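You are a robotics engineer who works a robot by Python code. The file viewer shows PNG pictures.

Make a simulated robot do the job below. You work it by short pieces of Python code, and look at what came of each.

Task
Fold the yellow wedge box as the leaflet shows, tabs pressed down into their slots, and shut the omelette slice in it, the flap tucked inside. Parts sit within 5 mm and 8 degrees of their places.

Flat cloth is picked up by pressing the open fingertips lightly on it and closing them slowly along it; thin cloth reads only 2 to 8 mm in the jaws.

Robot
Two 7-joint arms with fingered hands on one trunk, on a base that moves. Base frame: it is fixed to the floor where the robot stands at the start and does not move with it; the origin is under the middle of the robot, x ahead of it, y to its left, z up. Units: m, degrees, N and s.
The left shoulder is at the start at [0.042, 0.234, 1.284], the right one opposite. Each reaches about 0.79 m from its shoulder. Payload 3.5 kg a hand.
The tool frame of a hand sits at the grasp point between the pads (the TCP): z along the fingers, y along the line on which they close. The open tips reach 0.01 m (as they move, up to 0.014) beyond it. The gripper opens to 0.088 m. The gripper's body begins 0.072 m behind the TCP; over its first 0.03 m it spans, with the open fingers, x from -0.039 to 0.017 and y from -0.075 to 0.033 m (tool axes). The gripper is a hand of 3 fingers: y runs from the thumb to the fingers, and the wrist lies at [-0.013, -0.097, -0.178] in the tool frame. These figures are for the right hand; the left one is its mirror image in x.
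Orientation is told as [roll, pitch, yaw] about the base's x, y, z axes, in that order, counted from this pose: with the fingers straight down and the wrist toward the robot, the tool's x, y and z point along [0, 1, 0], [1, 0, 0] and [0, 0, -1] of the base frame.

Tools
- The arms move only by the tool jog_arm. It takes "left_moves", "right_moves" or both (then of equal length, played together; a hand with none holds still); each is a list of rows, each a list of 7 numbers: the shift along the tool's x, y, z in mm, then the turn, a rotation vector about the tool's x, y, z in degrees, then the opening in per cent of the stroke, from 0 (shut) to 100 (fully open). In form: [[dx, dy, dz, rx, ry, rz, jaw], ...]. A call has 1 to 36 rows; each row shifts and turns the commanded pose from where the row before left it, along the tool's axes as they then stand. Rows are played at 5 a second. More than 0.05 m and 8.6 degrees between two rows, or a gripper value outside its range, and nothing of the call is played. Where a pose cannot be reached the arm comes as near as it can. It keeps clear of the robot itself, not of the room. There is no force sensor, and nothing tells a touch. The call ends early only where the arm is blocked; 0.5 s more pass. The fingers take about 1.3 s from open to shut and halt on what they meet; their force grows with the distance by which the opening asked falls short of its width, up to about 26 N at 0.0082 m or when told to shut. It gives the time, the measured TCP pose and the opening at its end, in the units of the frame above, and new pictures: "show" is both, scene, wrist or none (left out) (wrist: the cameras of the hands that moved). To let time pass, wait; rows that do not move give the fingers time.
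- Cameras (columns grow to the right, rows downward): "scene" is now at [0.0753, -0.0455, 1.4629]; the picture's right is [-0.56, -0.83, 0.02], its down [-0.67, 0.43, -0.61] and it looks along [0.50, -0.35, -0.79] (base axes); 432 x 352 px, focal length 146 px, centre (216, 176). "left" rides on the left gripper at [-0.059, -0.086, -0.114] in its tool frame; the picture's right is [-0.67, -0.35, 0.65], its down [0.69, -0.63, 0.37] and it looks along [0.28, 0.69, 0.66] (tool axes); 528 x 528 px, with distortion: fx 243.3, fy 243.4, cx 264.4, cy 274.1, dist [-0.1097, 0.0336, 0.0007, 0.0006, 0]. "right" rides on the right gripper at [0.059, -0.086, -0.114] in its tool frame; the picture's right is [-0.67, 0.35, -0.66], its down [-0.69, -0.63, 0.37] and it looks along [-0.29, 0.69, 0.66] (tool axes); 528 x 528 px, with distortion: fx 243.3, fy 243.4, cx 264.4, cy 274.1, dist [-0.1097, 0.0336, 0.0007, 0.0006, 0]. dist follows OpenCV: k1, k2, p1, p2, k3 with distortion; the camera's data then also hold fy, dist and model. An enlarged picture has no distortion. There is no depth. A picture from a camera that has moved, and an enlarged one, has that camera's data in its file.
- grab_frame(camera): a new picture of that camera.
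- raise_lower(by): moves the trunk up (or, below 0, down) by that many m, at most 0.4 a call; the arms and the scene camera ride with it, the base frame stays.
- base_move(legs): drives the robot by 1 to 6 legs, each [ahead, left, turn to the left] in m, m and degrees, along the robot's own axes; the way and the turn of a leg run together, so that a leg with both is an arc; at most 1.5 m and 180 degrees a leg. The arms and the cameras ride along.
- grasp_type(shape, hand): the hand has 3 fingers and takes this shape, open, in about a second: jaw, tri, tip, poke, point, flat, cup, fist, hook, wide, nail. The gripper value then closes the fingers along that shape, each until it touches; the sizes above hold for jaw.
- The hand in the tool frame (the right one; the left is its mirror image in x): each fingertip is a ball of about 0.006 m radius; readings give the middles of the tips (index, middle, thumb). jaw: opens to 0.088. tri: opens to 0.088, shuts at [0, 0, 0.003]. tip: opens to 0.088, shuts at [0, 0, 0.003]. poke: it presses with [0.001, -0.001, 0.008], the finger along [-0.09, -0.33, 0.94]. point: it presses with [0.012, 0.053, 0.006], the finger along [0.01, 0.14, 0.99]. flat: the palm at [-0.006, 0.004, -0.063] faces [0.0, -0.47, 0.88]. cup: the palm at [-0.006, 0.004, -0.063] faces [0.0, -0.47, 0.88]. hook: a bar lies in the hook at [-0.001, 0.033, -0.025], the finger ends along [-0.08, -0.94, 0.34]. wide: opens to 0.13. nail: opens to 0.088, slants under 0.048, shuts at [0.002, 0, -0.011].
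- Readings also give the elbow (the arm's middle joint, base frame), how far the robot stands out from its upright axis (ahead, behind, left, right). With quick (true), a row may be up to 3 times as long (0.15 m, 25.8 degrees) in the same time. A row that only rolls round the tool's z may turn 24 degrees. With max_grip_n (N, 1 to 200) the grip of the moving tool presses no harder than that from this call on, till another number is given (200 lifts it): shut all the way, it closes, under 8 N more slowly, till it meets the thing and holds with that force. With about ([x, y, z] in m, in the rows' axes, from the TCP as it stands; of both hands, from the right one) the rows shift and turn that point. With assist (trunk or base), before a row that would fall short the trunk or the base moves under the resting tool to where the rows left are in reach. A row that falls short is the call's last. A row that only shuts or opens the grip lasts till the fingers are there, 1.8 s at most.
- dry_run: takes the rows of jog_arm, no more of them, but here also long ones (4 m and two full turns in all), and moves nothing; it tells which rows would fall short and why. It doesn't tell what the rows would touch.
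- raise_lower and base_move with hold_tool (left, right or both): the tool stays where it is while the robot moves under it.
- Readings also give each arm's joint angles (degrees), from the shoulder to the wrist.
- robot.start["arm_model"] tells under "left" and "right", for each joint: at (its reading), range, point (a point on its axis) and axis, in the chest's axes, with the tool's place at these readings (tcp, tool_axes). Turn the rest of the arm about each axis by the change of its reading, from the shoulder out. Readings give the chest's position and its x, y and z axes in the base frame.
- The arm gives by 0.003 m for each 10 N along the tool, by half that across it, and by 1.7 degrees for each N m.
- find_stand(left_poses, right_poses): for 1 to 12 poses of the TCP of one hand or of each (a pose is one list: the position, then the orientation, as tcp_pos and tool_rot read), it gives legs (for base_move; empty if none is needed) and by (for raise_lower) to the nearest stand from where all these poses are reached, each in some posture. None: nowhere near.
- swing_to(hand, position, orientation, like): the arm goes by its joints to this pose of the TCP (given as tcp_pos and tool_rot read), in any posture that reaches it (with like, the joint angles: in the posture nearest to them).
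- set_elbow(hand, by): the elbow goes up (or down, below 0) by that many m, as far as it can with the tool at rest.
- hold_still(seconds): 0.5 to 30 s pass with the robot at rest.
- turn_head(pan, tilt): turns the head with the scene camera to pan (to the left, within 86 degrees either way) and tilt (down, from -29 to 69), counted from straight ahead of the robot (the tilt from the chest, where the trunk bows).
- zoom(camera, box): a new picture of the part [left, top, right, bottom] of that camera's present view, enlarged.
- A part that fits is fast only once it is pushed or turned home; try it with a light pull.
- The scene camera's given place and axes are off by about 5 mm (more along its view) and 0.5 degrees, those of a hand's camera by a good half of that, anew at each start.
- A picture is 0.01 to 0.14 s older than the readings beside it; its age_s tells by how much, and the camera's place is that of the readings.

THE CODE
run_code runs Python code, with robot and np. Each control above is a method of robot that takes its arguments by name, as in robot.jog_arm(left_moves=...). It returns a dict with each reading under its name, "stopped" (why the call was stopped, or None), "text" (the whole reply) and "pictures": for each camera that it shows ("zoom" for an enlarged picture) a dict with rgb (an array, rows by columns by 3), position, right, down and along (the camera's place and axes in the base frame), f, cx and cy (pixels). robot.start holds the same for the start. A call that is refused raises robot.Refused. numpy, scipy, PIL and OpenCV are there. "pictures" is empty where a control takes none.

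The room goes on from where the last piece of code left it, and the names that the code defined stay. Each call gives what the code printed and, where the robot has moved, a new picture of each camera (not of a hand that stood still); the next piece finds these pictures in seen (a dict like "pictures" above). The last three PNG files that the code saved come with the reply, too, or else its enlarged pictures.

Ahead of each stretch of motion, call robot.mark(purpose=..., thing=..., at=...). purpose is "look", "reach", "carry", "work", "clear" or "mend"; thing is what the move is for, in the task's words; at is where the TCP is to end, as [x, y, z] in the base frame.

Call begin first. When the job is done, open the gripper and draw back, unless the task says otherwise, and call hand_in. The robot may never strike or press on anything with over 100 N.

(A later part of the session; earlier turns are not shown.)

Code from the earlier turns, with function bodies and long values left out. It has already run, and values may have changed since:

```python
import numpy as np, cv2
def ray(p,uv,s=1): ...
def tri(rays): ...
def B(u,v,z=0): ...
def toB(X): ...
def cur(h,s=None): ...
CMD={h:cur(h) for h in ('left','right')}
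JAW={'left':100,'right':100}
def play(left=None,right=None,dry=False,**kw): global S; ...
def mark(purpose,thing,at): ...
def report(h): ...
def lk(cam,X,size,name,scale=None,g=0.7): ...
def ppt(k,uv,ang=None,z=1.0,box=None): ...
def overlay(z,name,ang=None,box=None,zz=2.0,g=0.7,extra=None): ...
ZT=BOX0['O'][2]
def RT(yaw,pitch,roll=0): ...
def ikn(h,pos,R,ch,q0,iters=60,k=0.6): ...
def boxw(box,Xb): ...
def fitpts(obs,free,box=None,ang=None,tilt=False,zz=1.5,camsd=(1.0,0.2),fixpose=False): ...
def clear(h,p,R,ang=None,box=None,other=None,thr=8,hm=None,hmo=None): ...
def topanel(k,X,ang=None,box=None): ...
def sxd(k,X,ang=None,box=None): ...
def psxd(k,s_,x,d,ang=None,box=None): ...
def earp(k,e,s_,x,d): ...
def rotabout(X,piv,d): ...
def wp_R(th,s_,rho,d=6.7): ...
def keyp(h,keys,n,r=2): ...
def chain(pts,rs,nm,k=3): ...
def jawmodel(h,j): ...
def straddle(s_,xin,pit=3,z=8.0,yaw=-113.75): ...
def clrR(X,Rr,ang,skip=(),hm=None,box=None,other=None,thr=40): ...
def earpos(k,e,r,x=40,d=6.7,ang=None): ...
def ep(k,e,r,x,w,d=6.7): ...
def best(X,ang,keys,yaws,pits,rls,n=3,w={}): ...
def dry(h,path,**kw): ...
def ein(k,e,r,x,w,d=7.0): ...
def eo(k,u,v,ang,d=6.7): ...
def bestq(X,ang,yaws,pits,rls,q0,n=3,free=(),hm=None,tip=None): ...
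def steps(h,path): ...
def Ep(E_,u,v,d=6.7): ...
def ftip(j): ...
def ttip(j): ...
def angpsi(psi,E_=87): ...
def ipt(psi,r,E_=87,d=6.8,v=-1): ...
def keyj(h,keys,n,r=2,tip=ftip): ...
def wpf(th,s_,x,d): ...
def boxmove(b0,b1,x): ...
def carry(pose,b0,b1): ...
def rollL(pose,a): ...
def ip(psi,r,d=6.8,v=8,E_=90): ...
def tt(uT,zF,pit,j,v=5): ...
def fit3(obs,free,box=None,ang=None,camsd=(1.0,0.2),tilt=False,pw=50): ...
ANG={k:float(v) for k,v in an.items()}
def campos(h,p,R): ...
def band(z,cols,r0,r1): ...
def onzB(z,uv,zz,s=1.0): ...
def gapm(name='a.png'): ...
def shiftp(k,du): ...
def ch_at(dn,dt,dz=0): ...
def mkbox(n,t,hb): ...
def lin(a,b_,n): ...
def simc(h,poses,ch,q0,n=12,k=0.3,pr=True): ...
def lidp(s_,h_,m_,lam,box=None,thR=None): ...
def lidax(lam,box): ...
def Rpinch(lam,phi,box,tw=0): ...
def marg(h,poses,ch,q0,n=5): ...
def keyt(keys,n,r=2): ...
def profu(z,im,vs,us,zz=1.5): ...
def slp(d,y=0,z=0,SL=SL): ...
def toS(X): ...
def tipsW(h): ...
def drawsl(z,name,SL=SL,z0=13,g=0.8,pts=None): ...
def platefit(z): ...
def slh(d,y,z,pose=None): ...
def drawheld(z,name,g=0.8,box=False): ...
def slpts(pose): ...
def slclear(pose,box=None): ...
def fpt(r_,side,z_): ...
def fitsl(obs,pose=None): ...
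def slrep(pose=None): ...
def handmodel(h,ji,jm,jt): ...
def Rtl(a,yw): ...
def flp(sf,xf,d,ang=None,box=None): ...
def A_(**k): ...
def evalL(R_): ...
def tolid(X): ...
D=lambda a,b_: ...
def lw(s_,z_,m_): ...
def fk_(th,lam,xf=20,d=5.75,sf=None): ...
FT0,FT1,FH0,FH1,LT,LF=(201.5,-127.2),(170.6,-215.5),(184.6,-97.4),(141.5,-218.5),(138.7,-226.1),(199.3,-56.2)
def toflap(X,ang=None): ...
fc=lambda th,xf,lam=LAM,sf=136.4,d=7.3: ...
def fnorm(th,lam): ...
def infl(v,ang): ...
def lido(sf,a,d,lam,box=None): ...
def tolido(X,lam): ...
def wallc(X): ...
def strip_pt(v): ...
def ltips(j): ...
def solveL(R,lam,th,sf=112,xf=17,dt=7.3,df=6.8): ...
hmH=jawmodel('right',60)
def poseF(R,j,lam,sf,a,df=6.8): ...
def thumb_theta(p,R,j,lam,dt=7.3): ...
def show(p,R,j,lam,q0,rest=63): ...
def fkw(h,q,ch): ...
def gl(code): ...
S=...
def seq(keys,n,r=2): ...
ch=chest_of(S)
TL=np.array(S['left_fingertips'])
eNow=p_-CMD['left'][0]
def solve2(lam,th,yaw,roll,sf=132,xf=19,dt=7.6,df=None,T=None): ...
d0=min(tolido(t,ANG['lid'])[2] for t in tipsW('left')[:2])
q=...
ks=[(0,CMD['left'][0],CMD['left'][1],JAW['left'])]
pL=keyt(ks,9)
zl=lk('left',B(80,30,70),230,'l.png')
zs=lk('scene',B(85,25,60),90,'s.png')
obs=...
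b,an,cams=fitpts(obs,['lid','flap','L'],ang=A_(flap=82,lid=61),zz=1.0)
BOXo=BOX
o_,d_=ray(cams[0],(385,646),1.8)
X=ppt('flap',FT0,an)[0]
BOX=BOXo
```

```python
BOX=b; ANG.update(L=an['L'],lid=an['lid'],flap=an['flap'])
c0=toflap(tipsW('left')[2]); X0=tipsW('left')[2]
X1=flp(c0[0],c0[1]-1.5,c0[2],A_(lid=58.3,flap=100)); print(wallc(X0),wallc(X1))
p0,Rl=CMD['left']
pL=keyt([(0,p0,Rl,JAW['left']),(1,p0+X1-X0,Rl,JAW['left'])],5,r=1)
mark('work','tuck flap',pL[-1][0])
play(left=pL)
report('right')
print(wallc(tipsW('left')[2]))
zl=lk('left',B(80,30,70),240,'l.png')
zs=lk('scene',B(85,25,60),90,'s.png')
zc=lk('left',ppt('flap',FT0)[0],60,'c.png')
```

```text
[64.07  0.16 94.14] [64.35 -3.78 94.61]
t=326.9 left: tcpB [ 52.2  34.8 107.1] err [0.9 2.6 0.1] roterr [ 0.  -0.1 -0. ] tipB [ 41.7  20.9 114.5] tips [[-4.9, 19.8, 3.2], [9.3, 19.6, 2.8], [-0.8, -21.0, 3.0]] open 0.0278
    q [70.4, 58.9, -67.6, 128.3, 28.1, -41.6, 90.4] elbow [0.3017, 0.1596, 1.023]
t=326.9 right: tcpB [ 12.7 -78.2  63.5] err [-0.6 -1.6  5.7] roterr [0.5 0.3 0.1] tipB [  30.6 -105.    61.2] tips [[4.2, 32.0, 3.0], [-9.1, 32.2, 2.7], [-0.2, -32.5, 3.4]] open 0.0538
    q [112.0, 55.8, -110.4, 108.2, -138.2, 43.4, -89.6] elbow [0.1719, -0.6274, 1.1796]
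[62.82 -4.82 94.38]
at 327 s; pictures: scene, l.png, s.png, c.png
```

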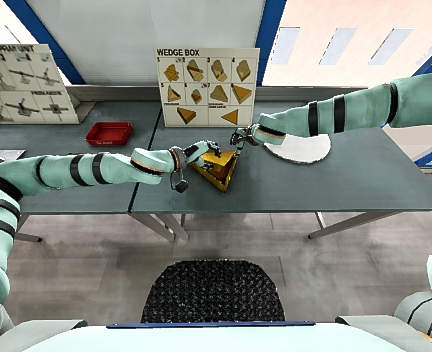

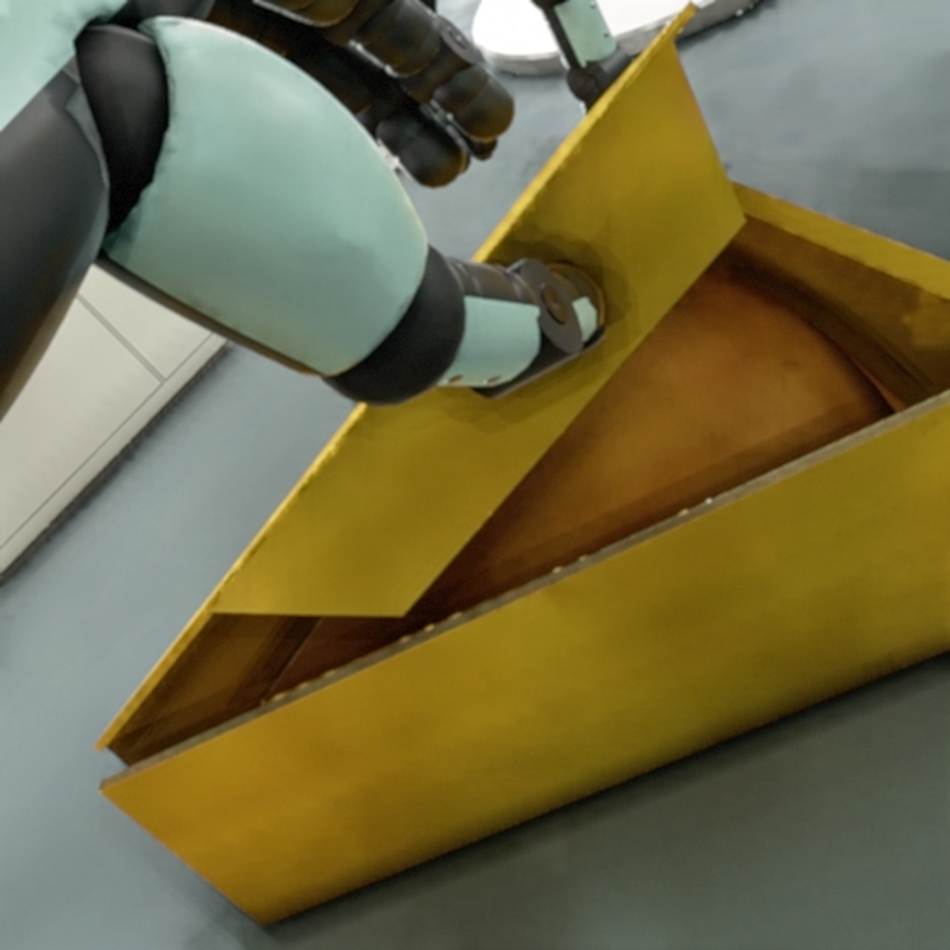

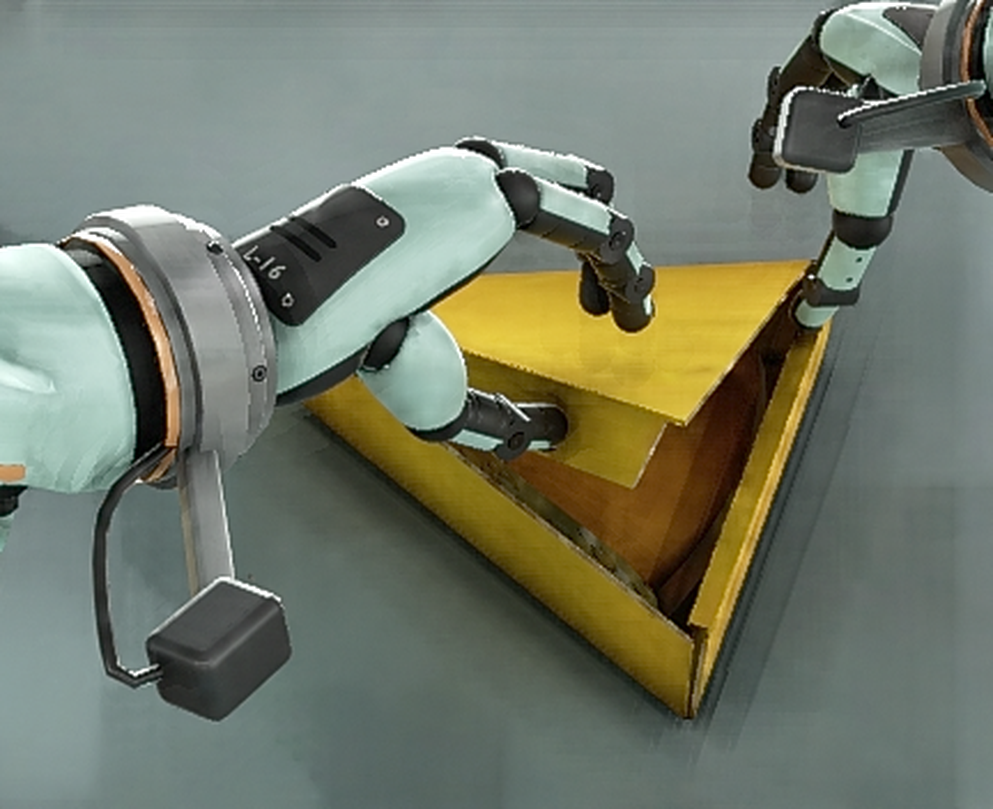

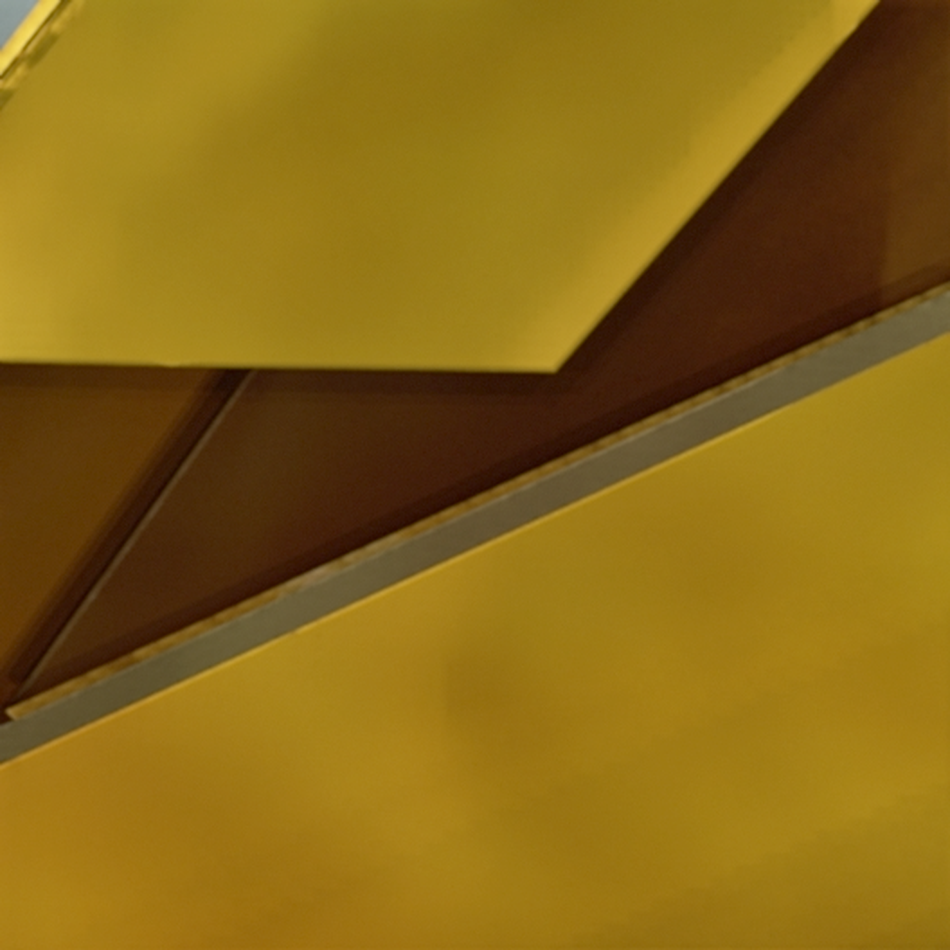

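```python
obs=[(zl,(694,7),'lid',LT),(zl,(745,221),'flap',FT1),(zl,(404,616),'flap',FT0),(zl,(213,612),'flap',FH0),(zl,(99,748),'lid',LF),(zl,(101,787),'L',(195,52.4)),(zl,(267,924),'L',(174,4.6)),
 (zs,(684,424),'lid',LT),(zs,(636,486),'flap',FT1),(zs,(688,718),'L',(0,81.2)),(zs,(692,643),'L',(21,129)),(zs,(811,261),'lid',(27.8,-126))]
b,an,cams=fitpts(obs,['lid','flap','L'],ang=A_(flap=96,lid=58),zz=1.0)
for c_,z in zip(cams,(zl,zs)): c_['s']=z['s']
BOXo=BOX; BOX=b
for nm_,ul,us in [('LT',(694,7),(684,424)),('FT1',(745,221),(636,486))]:
    r_=tri([ray(cams[0],ul,1.8),ray(cams[1],us,2.3)]); Xw=r_[0] if isinstance(r_,tuple) else r_
    print(nm_,wallc(Xw).round(1),wallc(ppt('lid' if nm_=='LT' else 'flap',globals()[nm_],an)[0]).round(1))
print('FT0',wallc(ppt('flap',FT0,an)[0]),'wall',wallc(ppt('L',(195,52.4),an)[0]))
o_,d_=ray(cams[0],(404,616),1.8)
for z_ in (54,56,58,60): print(z_,wallc(o_+d_*((ZT+z_/1000-o_[2])/d_[2])).round(1))
print([tolido(t,an['lid']).round(1) for t in tipsW('left')],toflap(tipsW('left')[2],an))
BOX=BOXo
```

```text
T [ 142.6 -276.9   -0. ] hd 70.1 tilt [0 0] {'lid': (np.float64(58.5), np.float64(0.4)), 'flap': (np.float64(95.0), np.float64(2.6)), 'L': (np.float64(88.8), np.float64(1.0))} res [0.3 0.8 0.8 1.3 2.1 0.2 0.3 0.7 0.4 1.2 0.1 0.3]
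LT [ 24.2 -16.9 122.7] [ 24.2 -17.9 122. ]
FT1 [ 34.1 -10.   90. ] [33.4 -9.4 90.8]
FT0 [120.31  -1.77  57.01] wall [190.08   1.06  53.2 ]
54 [121.4  -4.1  54. ]
56 [120.   -2.2  56. ]
58 [118.6  -0.3  58. ]
60 [117.2   1.7  60. ]
[array([143. ,  20.5,  16.8]), array([129. ,  21.2,  18.9]), array([132.4,  -4.9, -13.6])] [132.39  13.1    6.09]
at 327 s; pictures: none, as the robot has not moved
```

```python
BOX=b; ANG.update(L=an['L'],lid=an['lid'],flap=an['flap'])
c0=toflap(tipsW('left')[2]); X0=tipsW('left')[2]; p0,Rl=CMD['left']; tth=np.array(S['left_fingertips'][2])
ks=[(0,p0,Rl,JAW['left'])]
for t_,lam,th,dx in [(0.45,62.5,97,-0.5),(1,68,97,-0.8)]:
    X1=flp(c0[0],c0[1]+dx,c0[2],A_(lid=lam,flap=th)); print(wallc(X1)); ks.append((t_,p0+X1-X0,Rl,JAW['left']))
pL=keyt(ks,7,r=1)
mark('work','lid',pL[-1][0])
play(left=pL)
report('right')
print(wallc(tipsW('left')[2]))
zl=lk('left',B(80,30,62),250,'l.png')
zs=lk('scene',B(85,25,60),90,'s.png')
zc=lk('left',ppt('flap',FT0,A_(lid=66))[0],70,'c.png')
```

```text
[62.03 -3.42 87.71]
[60.01 -1.53 78.3 ]
t=328.7 left: tcpB [50.8 38.4 93. ] err [0.7 2.1 2.1] roterr [ 0.1 -0.1  0. ] tipB [ 40.3  24.5 100.3] tips [[-4.9, 19.8, 3.2], [9.3, 19.6, 2.8], [-0.8, -21.0, 3.0]] open 0.0277
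    q [67.5, 57.6, -67.5, 128.2, 25.1, -41.9, 90.3] elbow [0.2986, 0.1579, 1.0109]
t=328.7 right: tcpB [ 13.8 -78.6  63.7] err [-0.6 -1.7  5.9] roterr [0.5 0.3 0.1] tipB [  31.7 -105.4   61.4] tips [[4.2, 32.0, 3.0], [-9.1, 32.2, 2.7], [-0.2, -32.5, 3.4]] open 0.0552
    q [112.0, 55.8, -110.4, 108.2, -138.2, 43.4, -89.6] elbow [0.1719, -0.6274, 1.1796]
[60.09 -2.09 80.27]
at 329 s; pictures: scene, left, l.png, s.png, c.png
```

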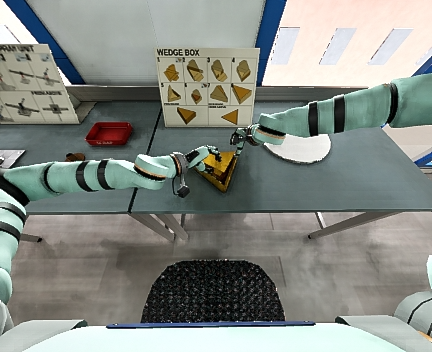

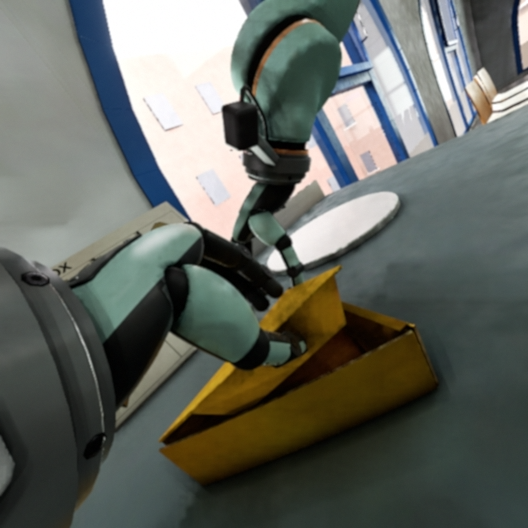

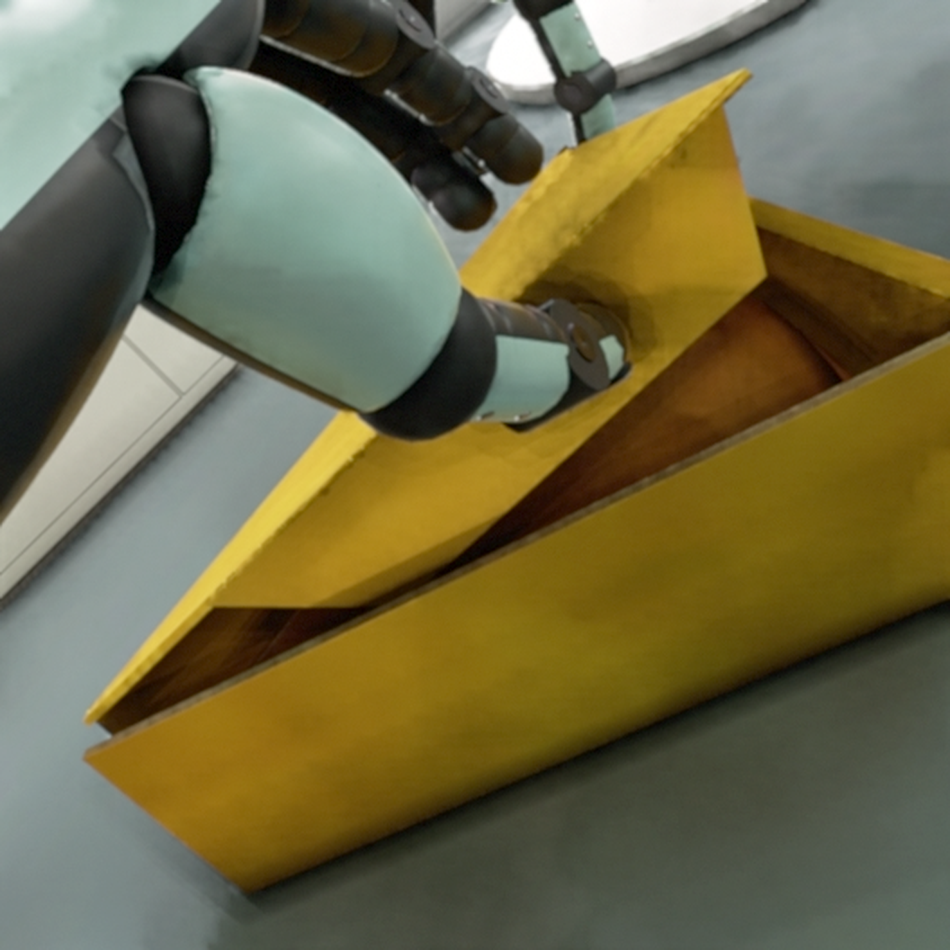

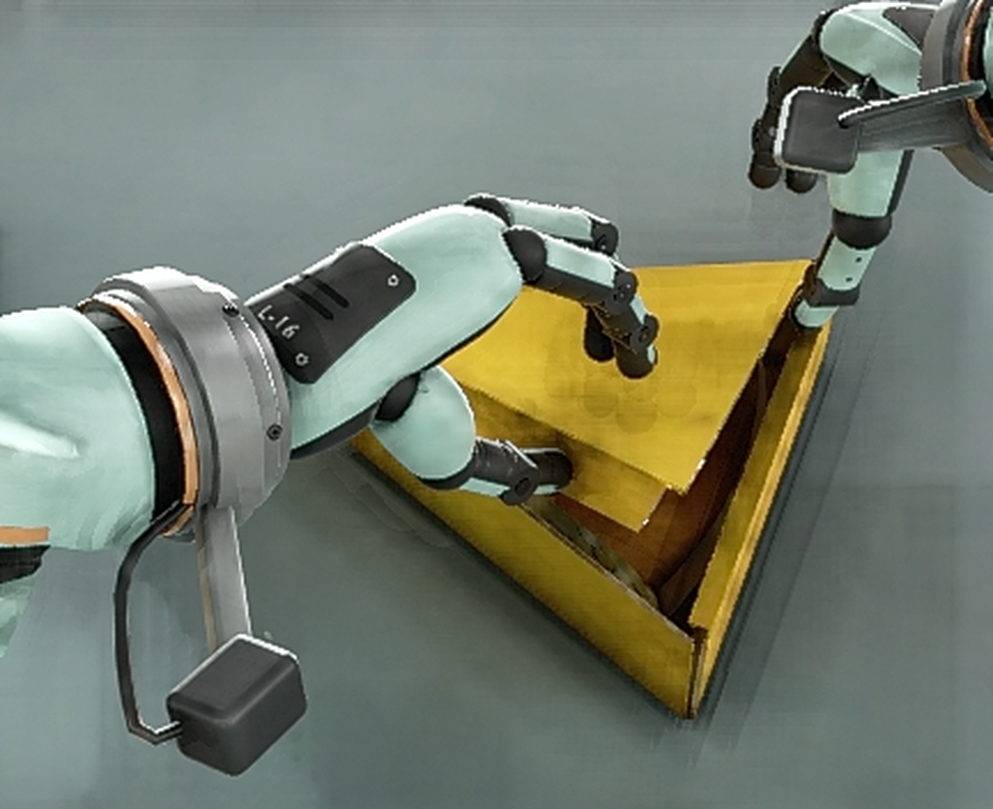

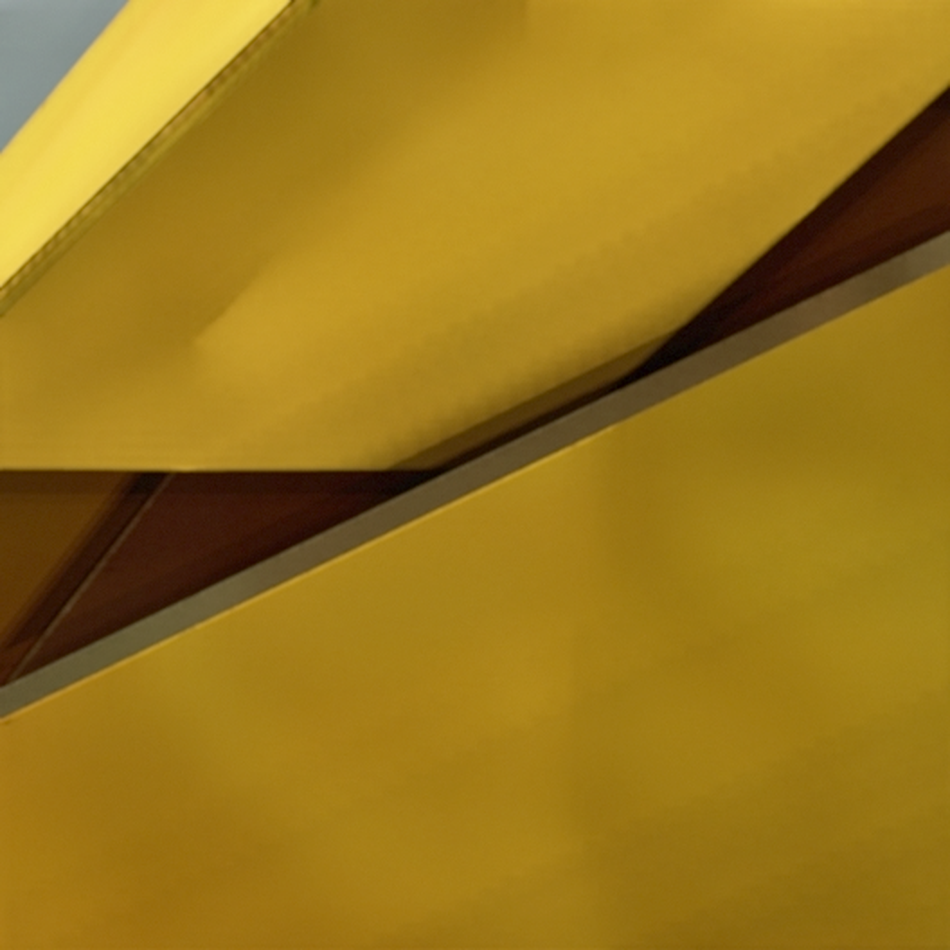

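```python
obs=[(zl,(749,73),'lid',LT),(zl,(766,275),'flap',FT1),(zl,(213,606),'flap',FH0),(zl,(86,721),'lid',LF),(zl,(85,755),'L',(195,52.4)),(zl,(248,891),'L',(174,4.6)),
 (zs,(681,494),'lid',LT),(zs,(642,530),'flap',FT1),(zs,(688,718),'L',(0,81.2)),(zs,(692,643),'L',(21,129)),(zs,(811,261),'lid',(27.8,-126))]
b,an,cams=fitpts(obs,['lid','flap','L'],ang=A_(flap=96,lid=67),zz=1.0)
BOX=b; ANG.update(L=an['L'],lid=an['lid'],flap=an['flap'])
print('FT0',wallc(ppt('flap',FT0)[0]))
print([tolido(t,ANG['lid']).round(1) for t in tipsW('left')],toflap(tipsW('left')[2]))
TL=np.array(S['left_fingertips']); eNow=cur('left')[0]-CMD['left'][0]; c0=toflap(tipsW('left')[2])
q=np.array(S['left_joint angles'])
for lam,th,xf in [(70,95,14),(73,94,15),(75,93,15.5)]:
    p,R_,pt,f=solve2(lam,th,-37,-15,sf=c0[0],xf=xf,dt=c0[2],df=7); q=ikn('left',p,R_,ch,q)[0]
    print(lam,th,'pitch',round(pt,1),f,'thumb',wallc(p+R_@TL[2]).round(1),'FT0',wallc(ppt('flap',FT0,A_(lid=lam,flap=th))[0]).round(1),q.round(0),clear('left',p,R_,A_(lid=lam,flap=th),other=cur('right'),hm=jawmodel('left',32),hmo=hmH,thr=8))
for lam,pt,rl,j,sf,a in [(77,-13,-13,32,140,18),(82,-7,-10,38,140,17),(88,-4,-7,44,140,17),(94,-3,-5,44,140,17)]:
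    R_=RT(-37,pt,rl); p=poseF(R_,j,lam,sf,a); q=ikn('left',p,R_,ch,q)[0]
    print(lam,[tolido(p+R_@t,lam).round(1).tolist() for t in ltips(j)[:2]],'thumb',wallc(p+R_@ltips(j)[2]).round(1),q.round(0),clear('left',p,R_,A_(lid=lam,flap=86),other=cur('right'),hm=jawmodel('left',j),hmo=hmH,thr=10))
```

```text
T [ 143.3 -276.2   -0. ] hd 70.1 tilt [0 0] {'lid': (np.float64(67.7), np.float64(0.4)), 'flap': (np.float64(101.2), np.float64(2.9)), 'L': (np.float64(88.7), np.float64(1.0))} res [0.7 0.7 1.5 1.9 0.6 0.2 1.4 0.2 1.2 0.2 0.2]
FT0 [120.46  -4.61  47.48]
[array([140.9,  24.3,  16.6]), array([126.8,  25.1,  17. ]), array([133.7,  -4.4, -11.8])] [133.69  10.71   6.62]
70 95 pitch -18.4 [[138.1, 29.2, 7.0], [123.9, 29.1, 7.1]] thumb [57.8  0.1 73.7] FT0 [120.6  -2.   45.5] [ 78.  56. -73. 126.  44. -50.  88.] {'itip-lid': 0.4, 'index-lid': 5.3, 'mtip-lid': 0.2, 'middle-lid': 5.2, 'ttip-lid': 8.0, 'thumb-lid': 7.5, 'ttip-flap': -0.3, 'thumb-flap': 4.5}
73 94 pitch -22.4 [[137.9, 28.3, 7.3], [123.7, 28.3, 7.0]] thumb [56.9  1.1 67.4] FT0 [121.   -1.9  42.5] [ 72.  56. -70. 128.  36. -50.  88.] {'itip-lid': 0.7, 'index-lid': 5.6, 'mtip-lid': 0.1, 'middle-lid': 5.1, 'ttip-flap': -0.3, 'thumb-flap': 4.7}
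75 93 pitch -24.9 [[137.7, 27.6, 7.6], [123.5, 27.7, 7.0]] thumb [56.5  1.7 63.3] FT0 [121.2  -1.7  40.6] [ 68.  55. -68. 128.  32. -49.  88.] {'ttip-L': 4.6, 'itip-lid': 1.0, 'index-lid': 5.9, 'mtip-lid': 0.1, 'middle-lid': 5.1, 'ttip-flap': -0.3, 'thumb-flap': 4.9}
77 [[147.0, 18.0, 8.0], [133.0, 18.0, 6.8]] thumb [47.3 14.3 71.6] [ 78.  54. -71. 128.  53. -60.  88.] {'itip-lid': 1.0, 'index-lid': 5.9, 'mtip-lid': -0.2, 'middle-lid': 4.7}
82 [[147.0, 17.2, 8.4], [133.0, 16.8, 6.8]] thumb [45.1 22.4 67.4] [ 81.  52. -73. 127.  62. -67.  88.] {'itip-lid': 1.4, 'index-lid': 6.0, 'mtip-lid': -0.2, 'middle-lid': 4.5}
88 [[146.9, 17.4, 8.8], [133.1, 16.6, 6.8]] thumb [43.4 28.7 59.7] [ 82.  50. -73. 126.  65. -72.  88.] {'itip-lid': 1.8, 'index-lid': 6.2, 'mtip-lid': -0.2, 'middle-lid': 4.2}
94 [[146.9, 17.5, 9.3], [133.1, 16.5, 6.8]] thumb [43.  29.  50.8] [ 82.  48. -74. 126.  65. -76.  89.] {'itip-lid': 2.3, 'index-lid': 6.5, 'mtip-lid': -0.2, 'middle-lid': 4.0}
at 329 s; pictures: none, as the robot has not moved
```

```python
ks=[(0,CMD['left'][0],CMD['left'][1],32.)]; lamk=[ANG['lid']]
p,R_,pt,f=solve2(70,95,-37,-15,sf=c0[0],xf=12.5,dt=c0[2],df=7); print(pt,f); ks.append((0.25,p-eNow,R_,32.)); lamk.append(70)
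for t_,lam,pt,rl,j,sf,a in [(0.48,75,-11,-12,36,132,27),(0.72,82.5,-7,-7,46,132,26),(1,90,-5,-2,50,132,26)]:
    R_=RT(-37,pt,rl); ks.append((t_,poseF(R_,j,lam,sf,a)-eNow,R_,float(j))); lamk.append(lam)
pL=keyt(ks,16)
print(steps('left',pL),dry('left',pL),[round(p[2]) for p in pL])
simc('left',[CMD['left']]+[p[:2] for p in pL[3::4]],ch,S['left_joint angles'],n=4)
for p in pL:
    pp=p[0]+eNow; T=ltips(p[2]); ls=np.arange(60,100,0.25)
    lam=np.interp(6.8,[min(tolido(pp+p[1]@t,l)[2] for t in T[:2]) for l in ls[::8]],ls[::8])
    c1=clear('left',pp,p[1],A_(lid=max(lam,68),flap=88),other=cur('right'),hm=jawmodel('left',p[2]),hmo=hmH,thr=8)
    print(round(lam,1),'thumb',wallc(pp+p[1]@T[2]).round(1),thumb_theta(pp,p[1],p[2],max(lam,68),6.6),{k:v for k,v in c1.items() if k not in('itip-lid','mtip-lid','index-lid','middle-lid')})
```

```text
-15.863418440418219 [[137.6, 30.1, 7.0], [123.4, 29.7, 7.0]]
(np.float64(4.0), np.float64(4.1)) every row is in reach [32, 32, 32, 32, 32, 32, 32, 37, 37, 43, 43, 47, 47, 47, 47, 50]
      [ 80.  56. -75. 125.  44. -49.  89.] min margin 17 err 0.0 min|j6| 44 elbow [  2. 197. 251.]
      [ 86.  55. -78. 125.  55. -57.  89.] min margin 19 err 0.0 min|j6| 51 elbow [ 15. 181. 272.]
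      [ 89.  52. -81. 125.  59. -66.  92.] min margin 19 err 0.0 min|j6| 59 elbow [ 25. 164. 280.]
      [ 90.  49. -83. 125.  60. -71.  94.] min margin 19 err 0.0 min|j6| 67 elbow [ 31. 152. 280.]
62.2 thumb [59.9 -1.9 80. ] (101, 133, np.float64(10.2)) {'ttip-lid': 5.3, 'thumb-lid': 6.6, 'ttip-flap': -2.8, 'thumb-flap': 3.1}
63.8 thumb [59.7 -1.7 78.7] (100, 133, np.float64(11.7)) {'ttip-lid': 6.5, 'thumb-lid': 7.0, 'ttip-flap': -2.9, 'thumb-flap': 2.9}
66.2 thumb [59.4 -1.1 77.1] (98, 133, np.float64(13.6)) {'thumb-lid': 7.8, 'ttip-flap': -2.8, 'thumb-flap': 2.8}
68.6 thumb [59.2 -0.4 76. ] (96, 133, np.float64(14.0)) {'thumb-lid': 7.8, 'ttip-flap': -2.4, 'thumb-flap': 3.0}
70.6 thumb [58.9  0.3 75. ] (93, 133, np.float64(11.6)) {'ttip-lid': 6.5, 'thumb-lid': 6.5, 'ttip-flap': -1.4, 'thumb-flap': 3.6}
72.3 thumb [57.8  2.4 74.2] (82, 134, np.float64(11.1)) {'ttip-lid': 6.2, 'thumb-lid': 7.4, 'ttip-flap': 0.7, 'thumb-flap': 5.5}
74.1 thumb [56.4  5.1 73.5] (66, 135, np.float64(11.9)) {'ttip-lid': 7.0, 'ttip-flap': 3.5}
75.5 thumb [55.1  9.7 71.9] (51, 136, np.float64(15.8)) {'ttip-flap': 7.8}
77.9 thumb [54.2 12.2 69.8] (39, 137, np.float64(17.3)) {}
80.0 thumb [53.1 17.2 66.9] (29, 138, np.float64(21.9)) {}
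82.5 thumb [52.4 19.  64.4] (21, 138, np.float64(23.2)) {}
84.3 thumb [51.7 21.9 61.9] (17, 139, np.float64(25.9)) {}
86.3 thumb [51.3 22.8 59.5] (12, 139, np.float64(26.8)) {}
88.2 thumb [50.9 23.4 57.1] (8, 139, np.float64(27.5)) {}
89.5 thumb [50.8 23.7 55.6] (6, 140, np.float64(27.8)) {}
90.0 thumb [50.7 25.  54.8] (5, 140, np.float64(29.2)) {}
at 329 s; pictures: scene
```

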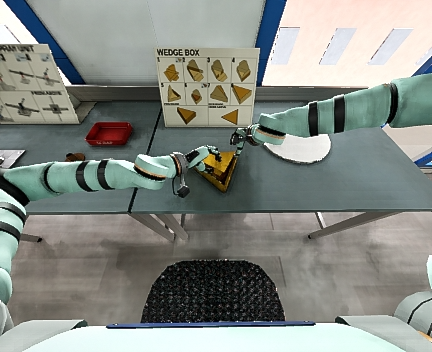

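```python
mark('work','lid',pL[-1][0])
play(left=pL)
report('right')
print([wallc(t).round(1) for t in tipsW('left')],toB(tipsW('right')[2]))
zl=lk('left',B(70,20,52),260,'l.png')
zs=lk('scene',B(75,15,50),95,'s.png')
zr=lk('right',B(30,-10,53),300,'r.png')
```

```text
t=332.7 left: tcpB [47.7 54.5 56.1] err [ 0.2 -0.2 -1.1] roterr [ 0.1  0.2 -0. ] tipB [34.8 30.9 55. ] tips [[-5.1, 28.1, 3.2], [9.8, 28.2, 3.5], [-0.3, -28.8, 2.1]] open 0.044
    q [92.3, 49.7, -84.9, 125.1, 60.1, -69.0, 94.3] elbow [0.3379, 0.0811, 1.0952]
t=332.7 right: tcpB [ 12.7 -77.9  63.2] err [-0.7 -1.5  5.4] roterr [0.6 0.3 0.1] tipB [  30.6 -104.8   60.9] tips [[4.2, 32.0, 3.0], [-9.1, 32.2, 2.7], [0.3, -33.2, 2.2]] open 0.0519
    q [111.7, 55.6, -110.3, 108.3, -138.7, 43.6, -89.3] elbow [0.1719, -0.6274, 1.1796]
[array([ 52.5, -33.9,  55.5]), array([ 67.3, -32.4,  54.6]), array([50.7, 23. , 51.6])] [ -0.54 -47.47  61.4 ]
at 333 s; pictures: scene, right, left, l.png, s.png, r.png
```

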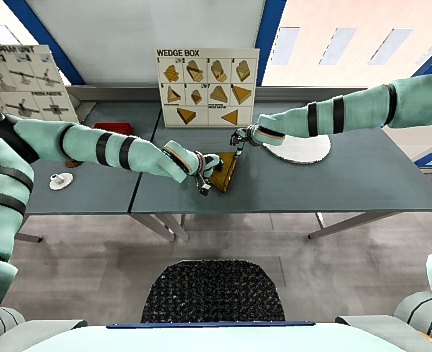

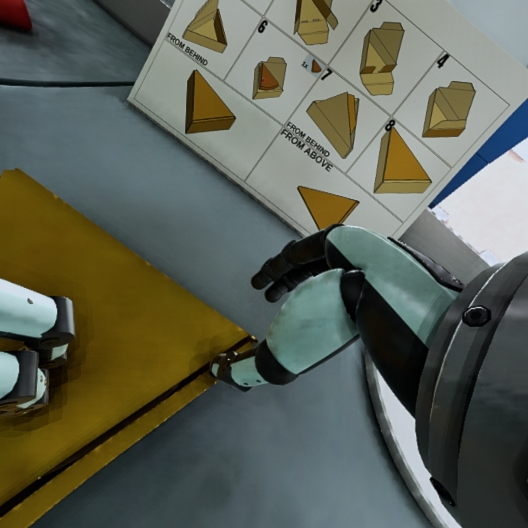

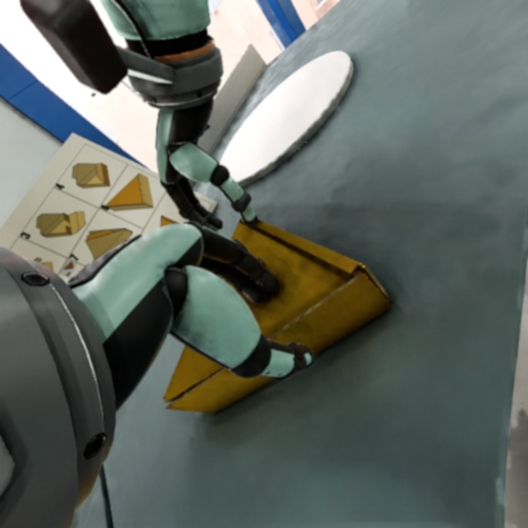

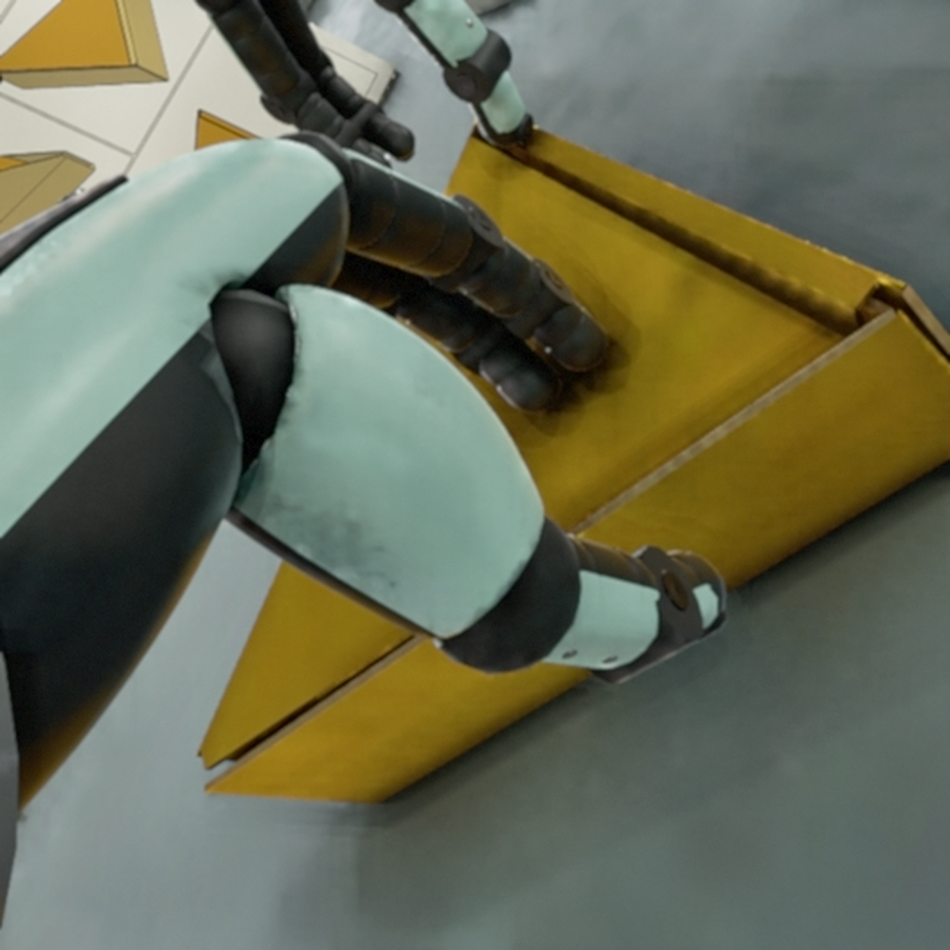

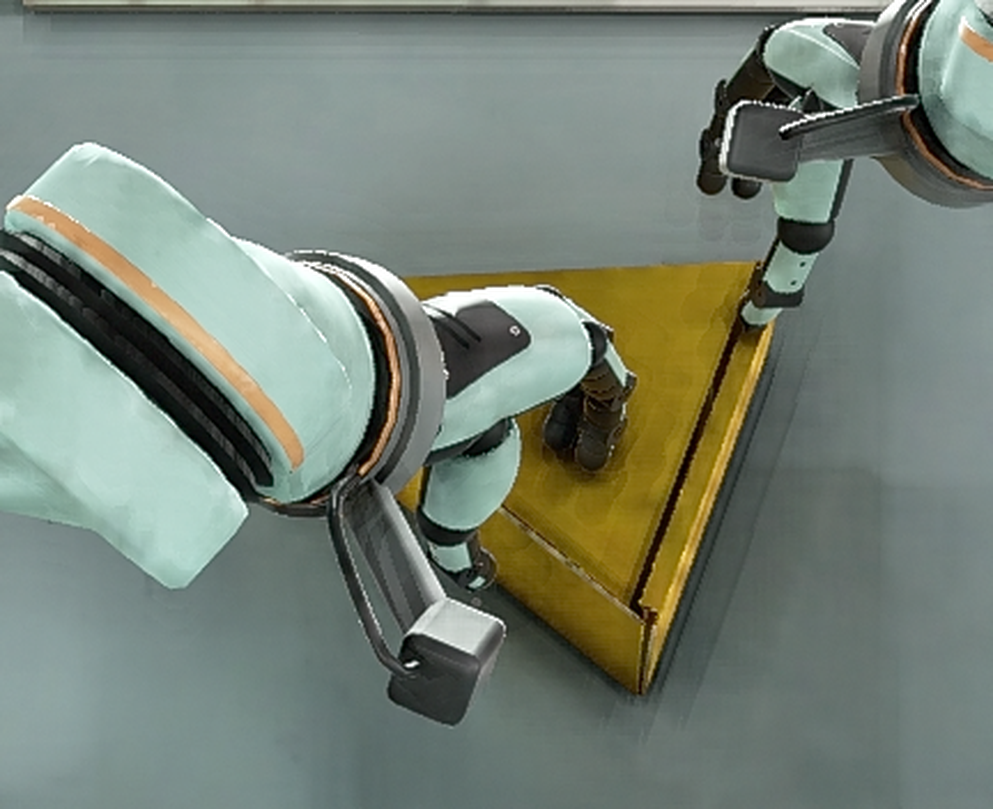

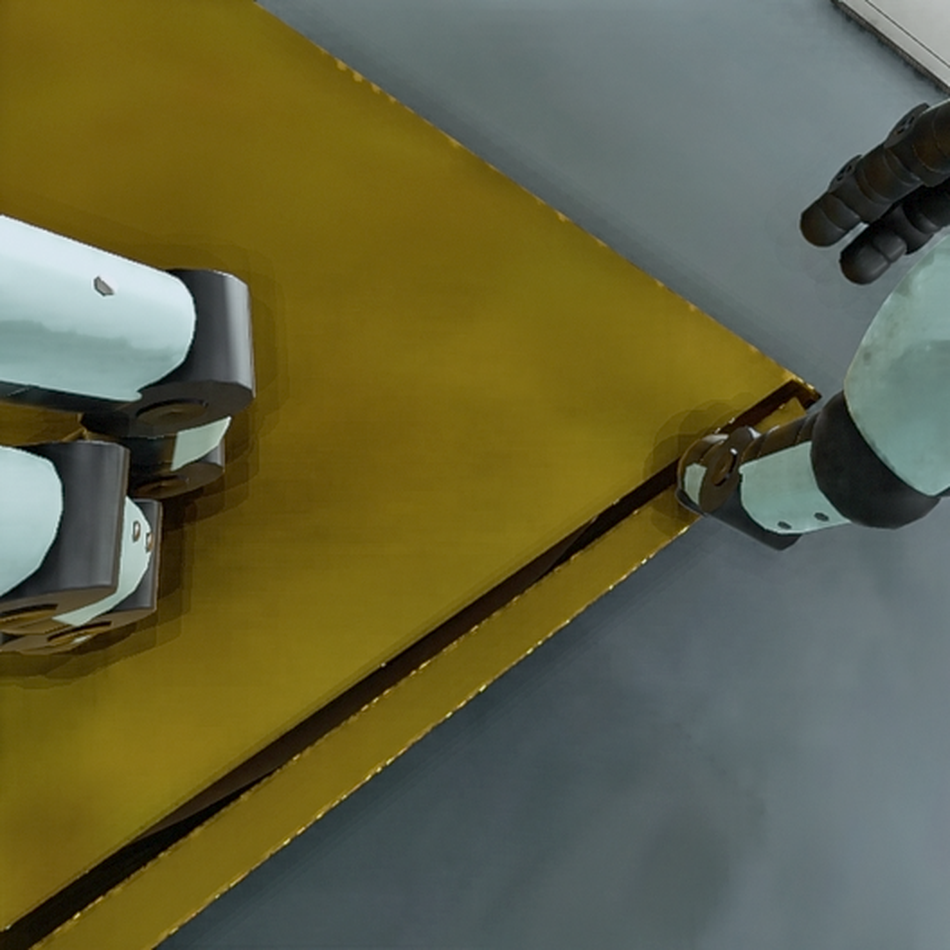

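```python
p0,Rl=CMD['left']
pL=keyt([(0,p0,Rl,50),(0.55,p0+[0,0,0.010],Rl,50),(1,p0+[0,0,0.030],Rl,50)],8,r=1)
mark('clear','lid',pL[-1][0])
play(left=pL)
report('right')
print([wallc(t).round(1) for t in tipsW('left')])
zl=lk('left',B(70,20,52),260,'l.png')
zs=lk('scene',B(75,15,50),95,'s.png')
zr=lk('right',B(30,-10,53),300,'r.png')
```

```text
t=334.6 left: tcpB [49.  53.9 86.1] err [ 1.5 -0.8 -1.1] roterr [ 0.1  0.2 -0.1] tipB [36.1 30.3 85. ] tips [[-5.1, 28.1, 3.2], [9.7, 28.0, 3.4], [-0.3, -28.8, 2.1]] open 0.0433
    q [96.1, 51.4, -83.2, 126.3, 65.9, -69.8, 93.4] elbow [0.3348, 0.0852, 1.1154]
t=334.6 right: tcpB [ 12.5 -78.   63.4] err [-1.  -1.5  5.6] roterr [0.6 0.3 0. ] tipB [  30.3 -104.8   61.1] tips [[4.2, 32.0, 3.0], [-9.1, 32.2, 2.7], [0.5, -32.7, 3.3]] open 0.0534
    q [111.8, 55.6, -110.4, 108.2, -138.5, 43.5, -89.4] elbow [0.1719, -0.6274, 1.1796]
[array([ 53.9, -34. ,  85.5]), array([ 68.6, -32.2,  84.7]), array([52.2, 23. , 81.6])]
at 335 s; pictures: scene, left, l.png, s.png, r.png
```

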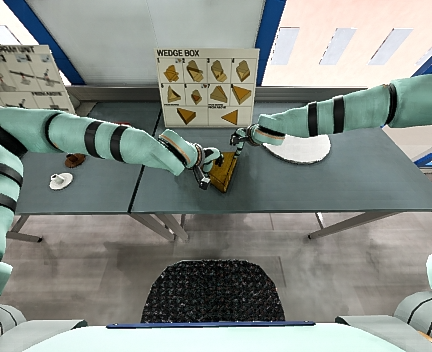

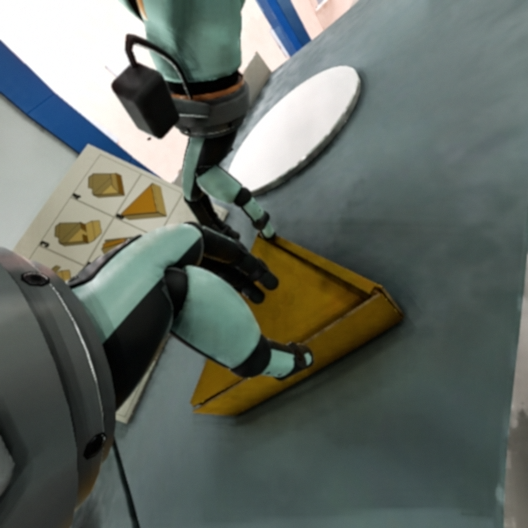

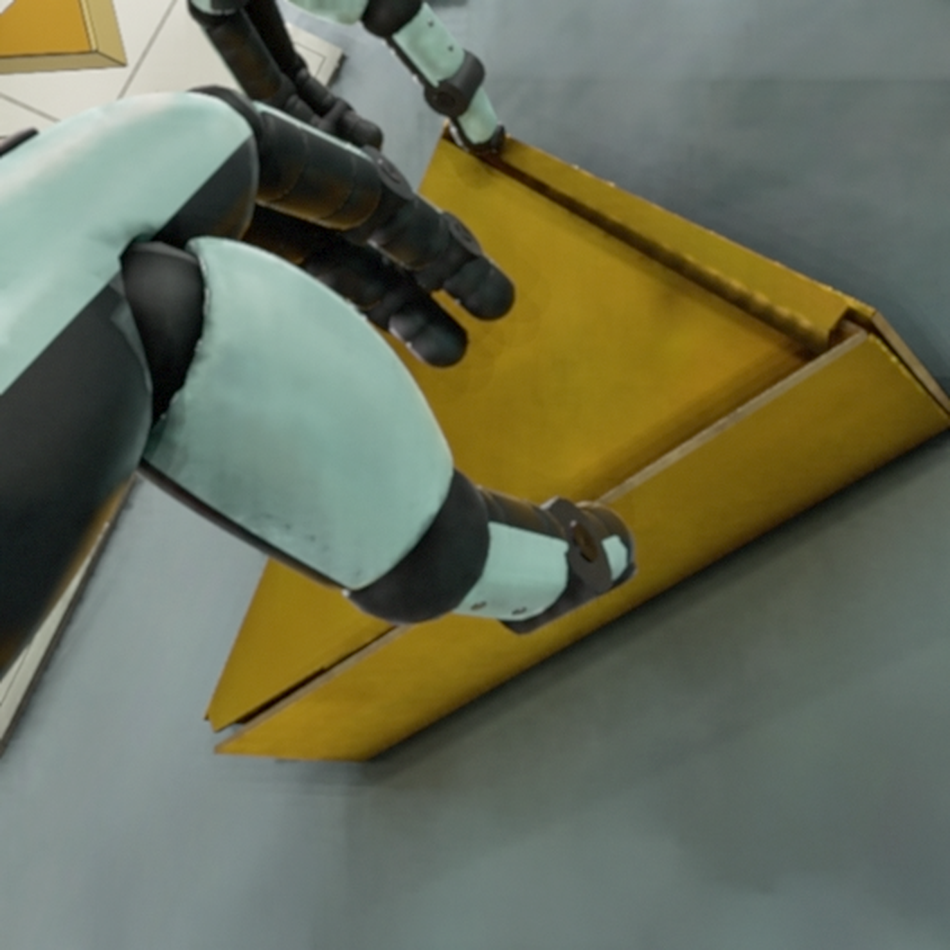

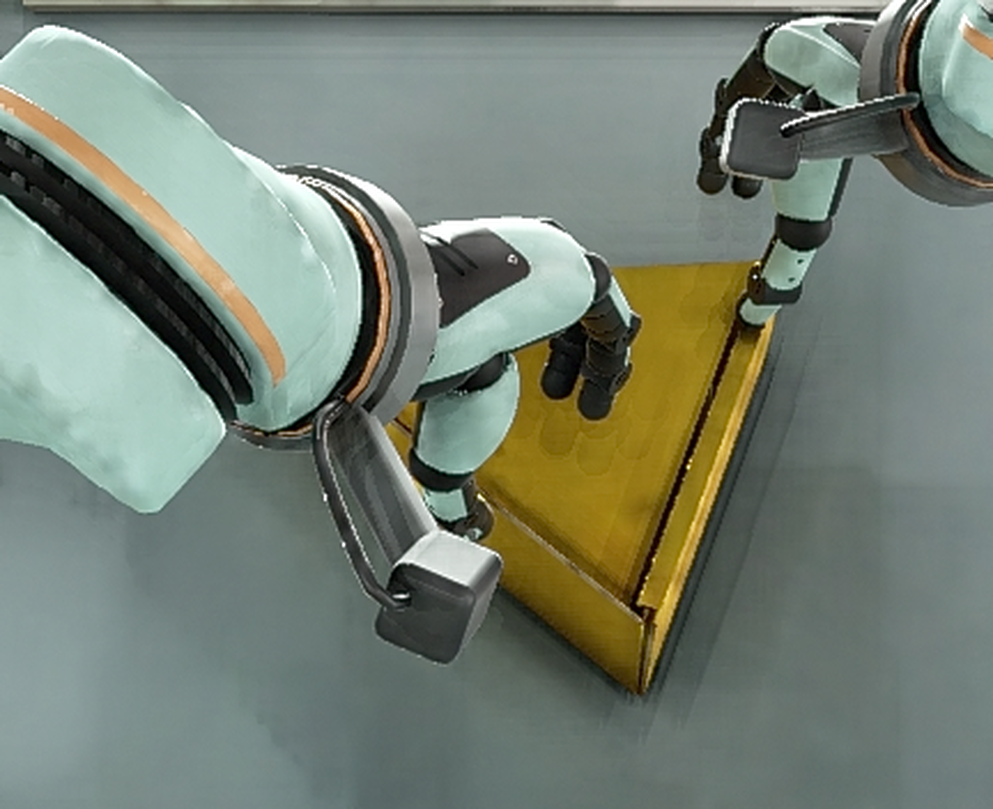

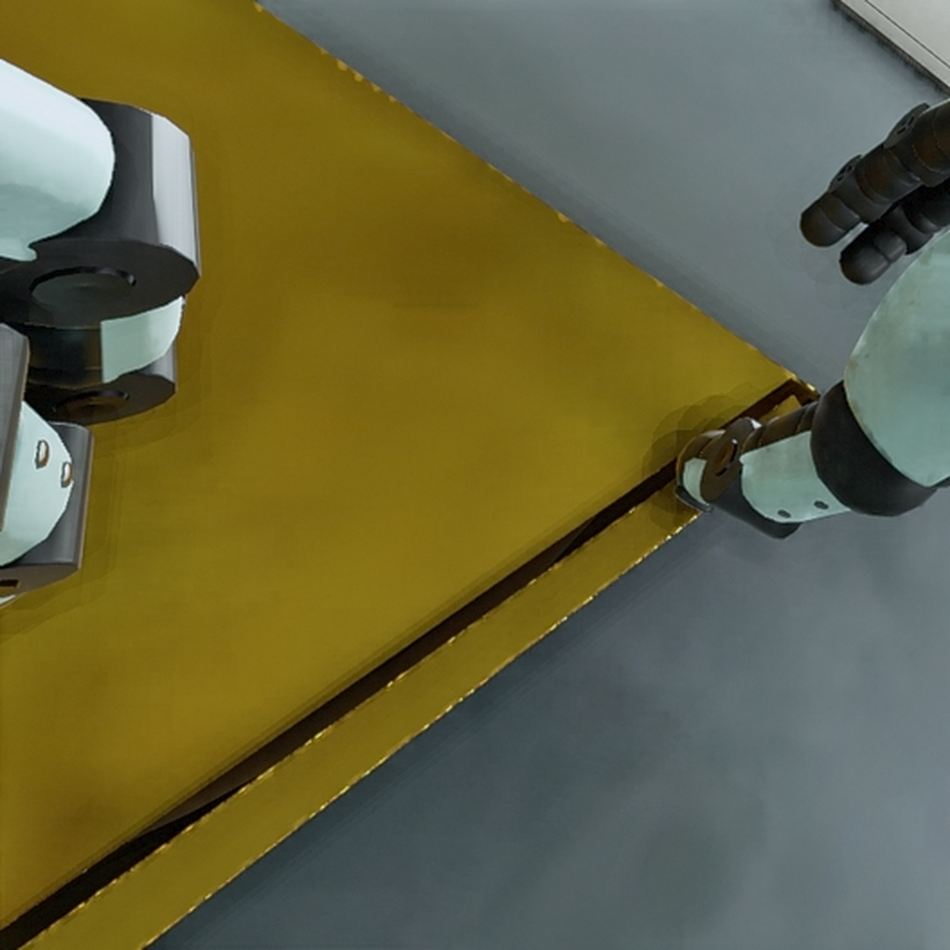

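```python
Xc=ppt('lid',LT,A_(lid=92))[0]
z1=lk('left',Xc,70,'l.png')
z2=lk('scene',Xc,30,'s.png')
z3=lk('left',ppt('lid',FH0,A_(lid=92))[0],90,'l2.png')
```

```text
at 335 s; pictures: l.png, s.png, l2.png
```

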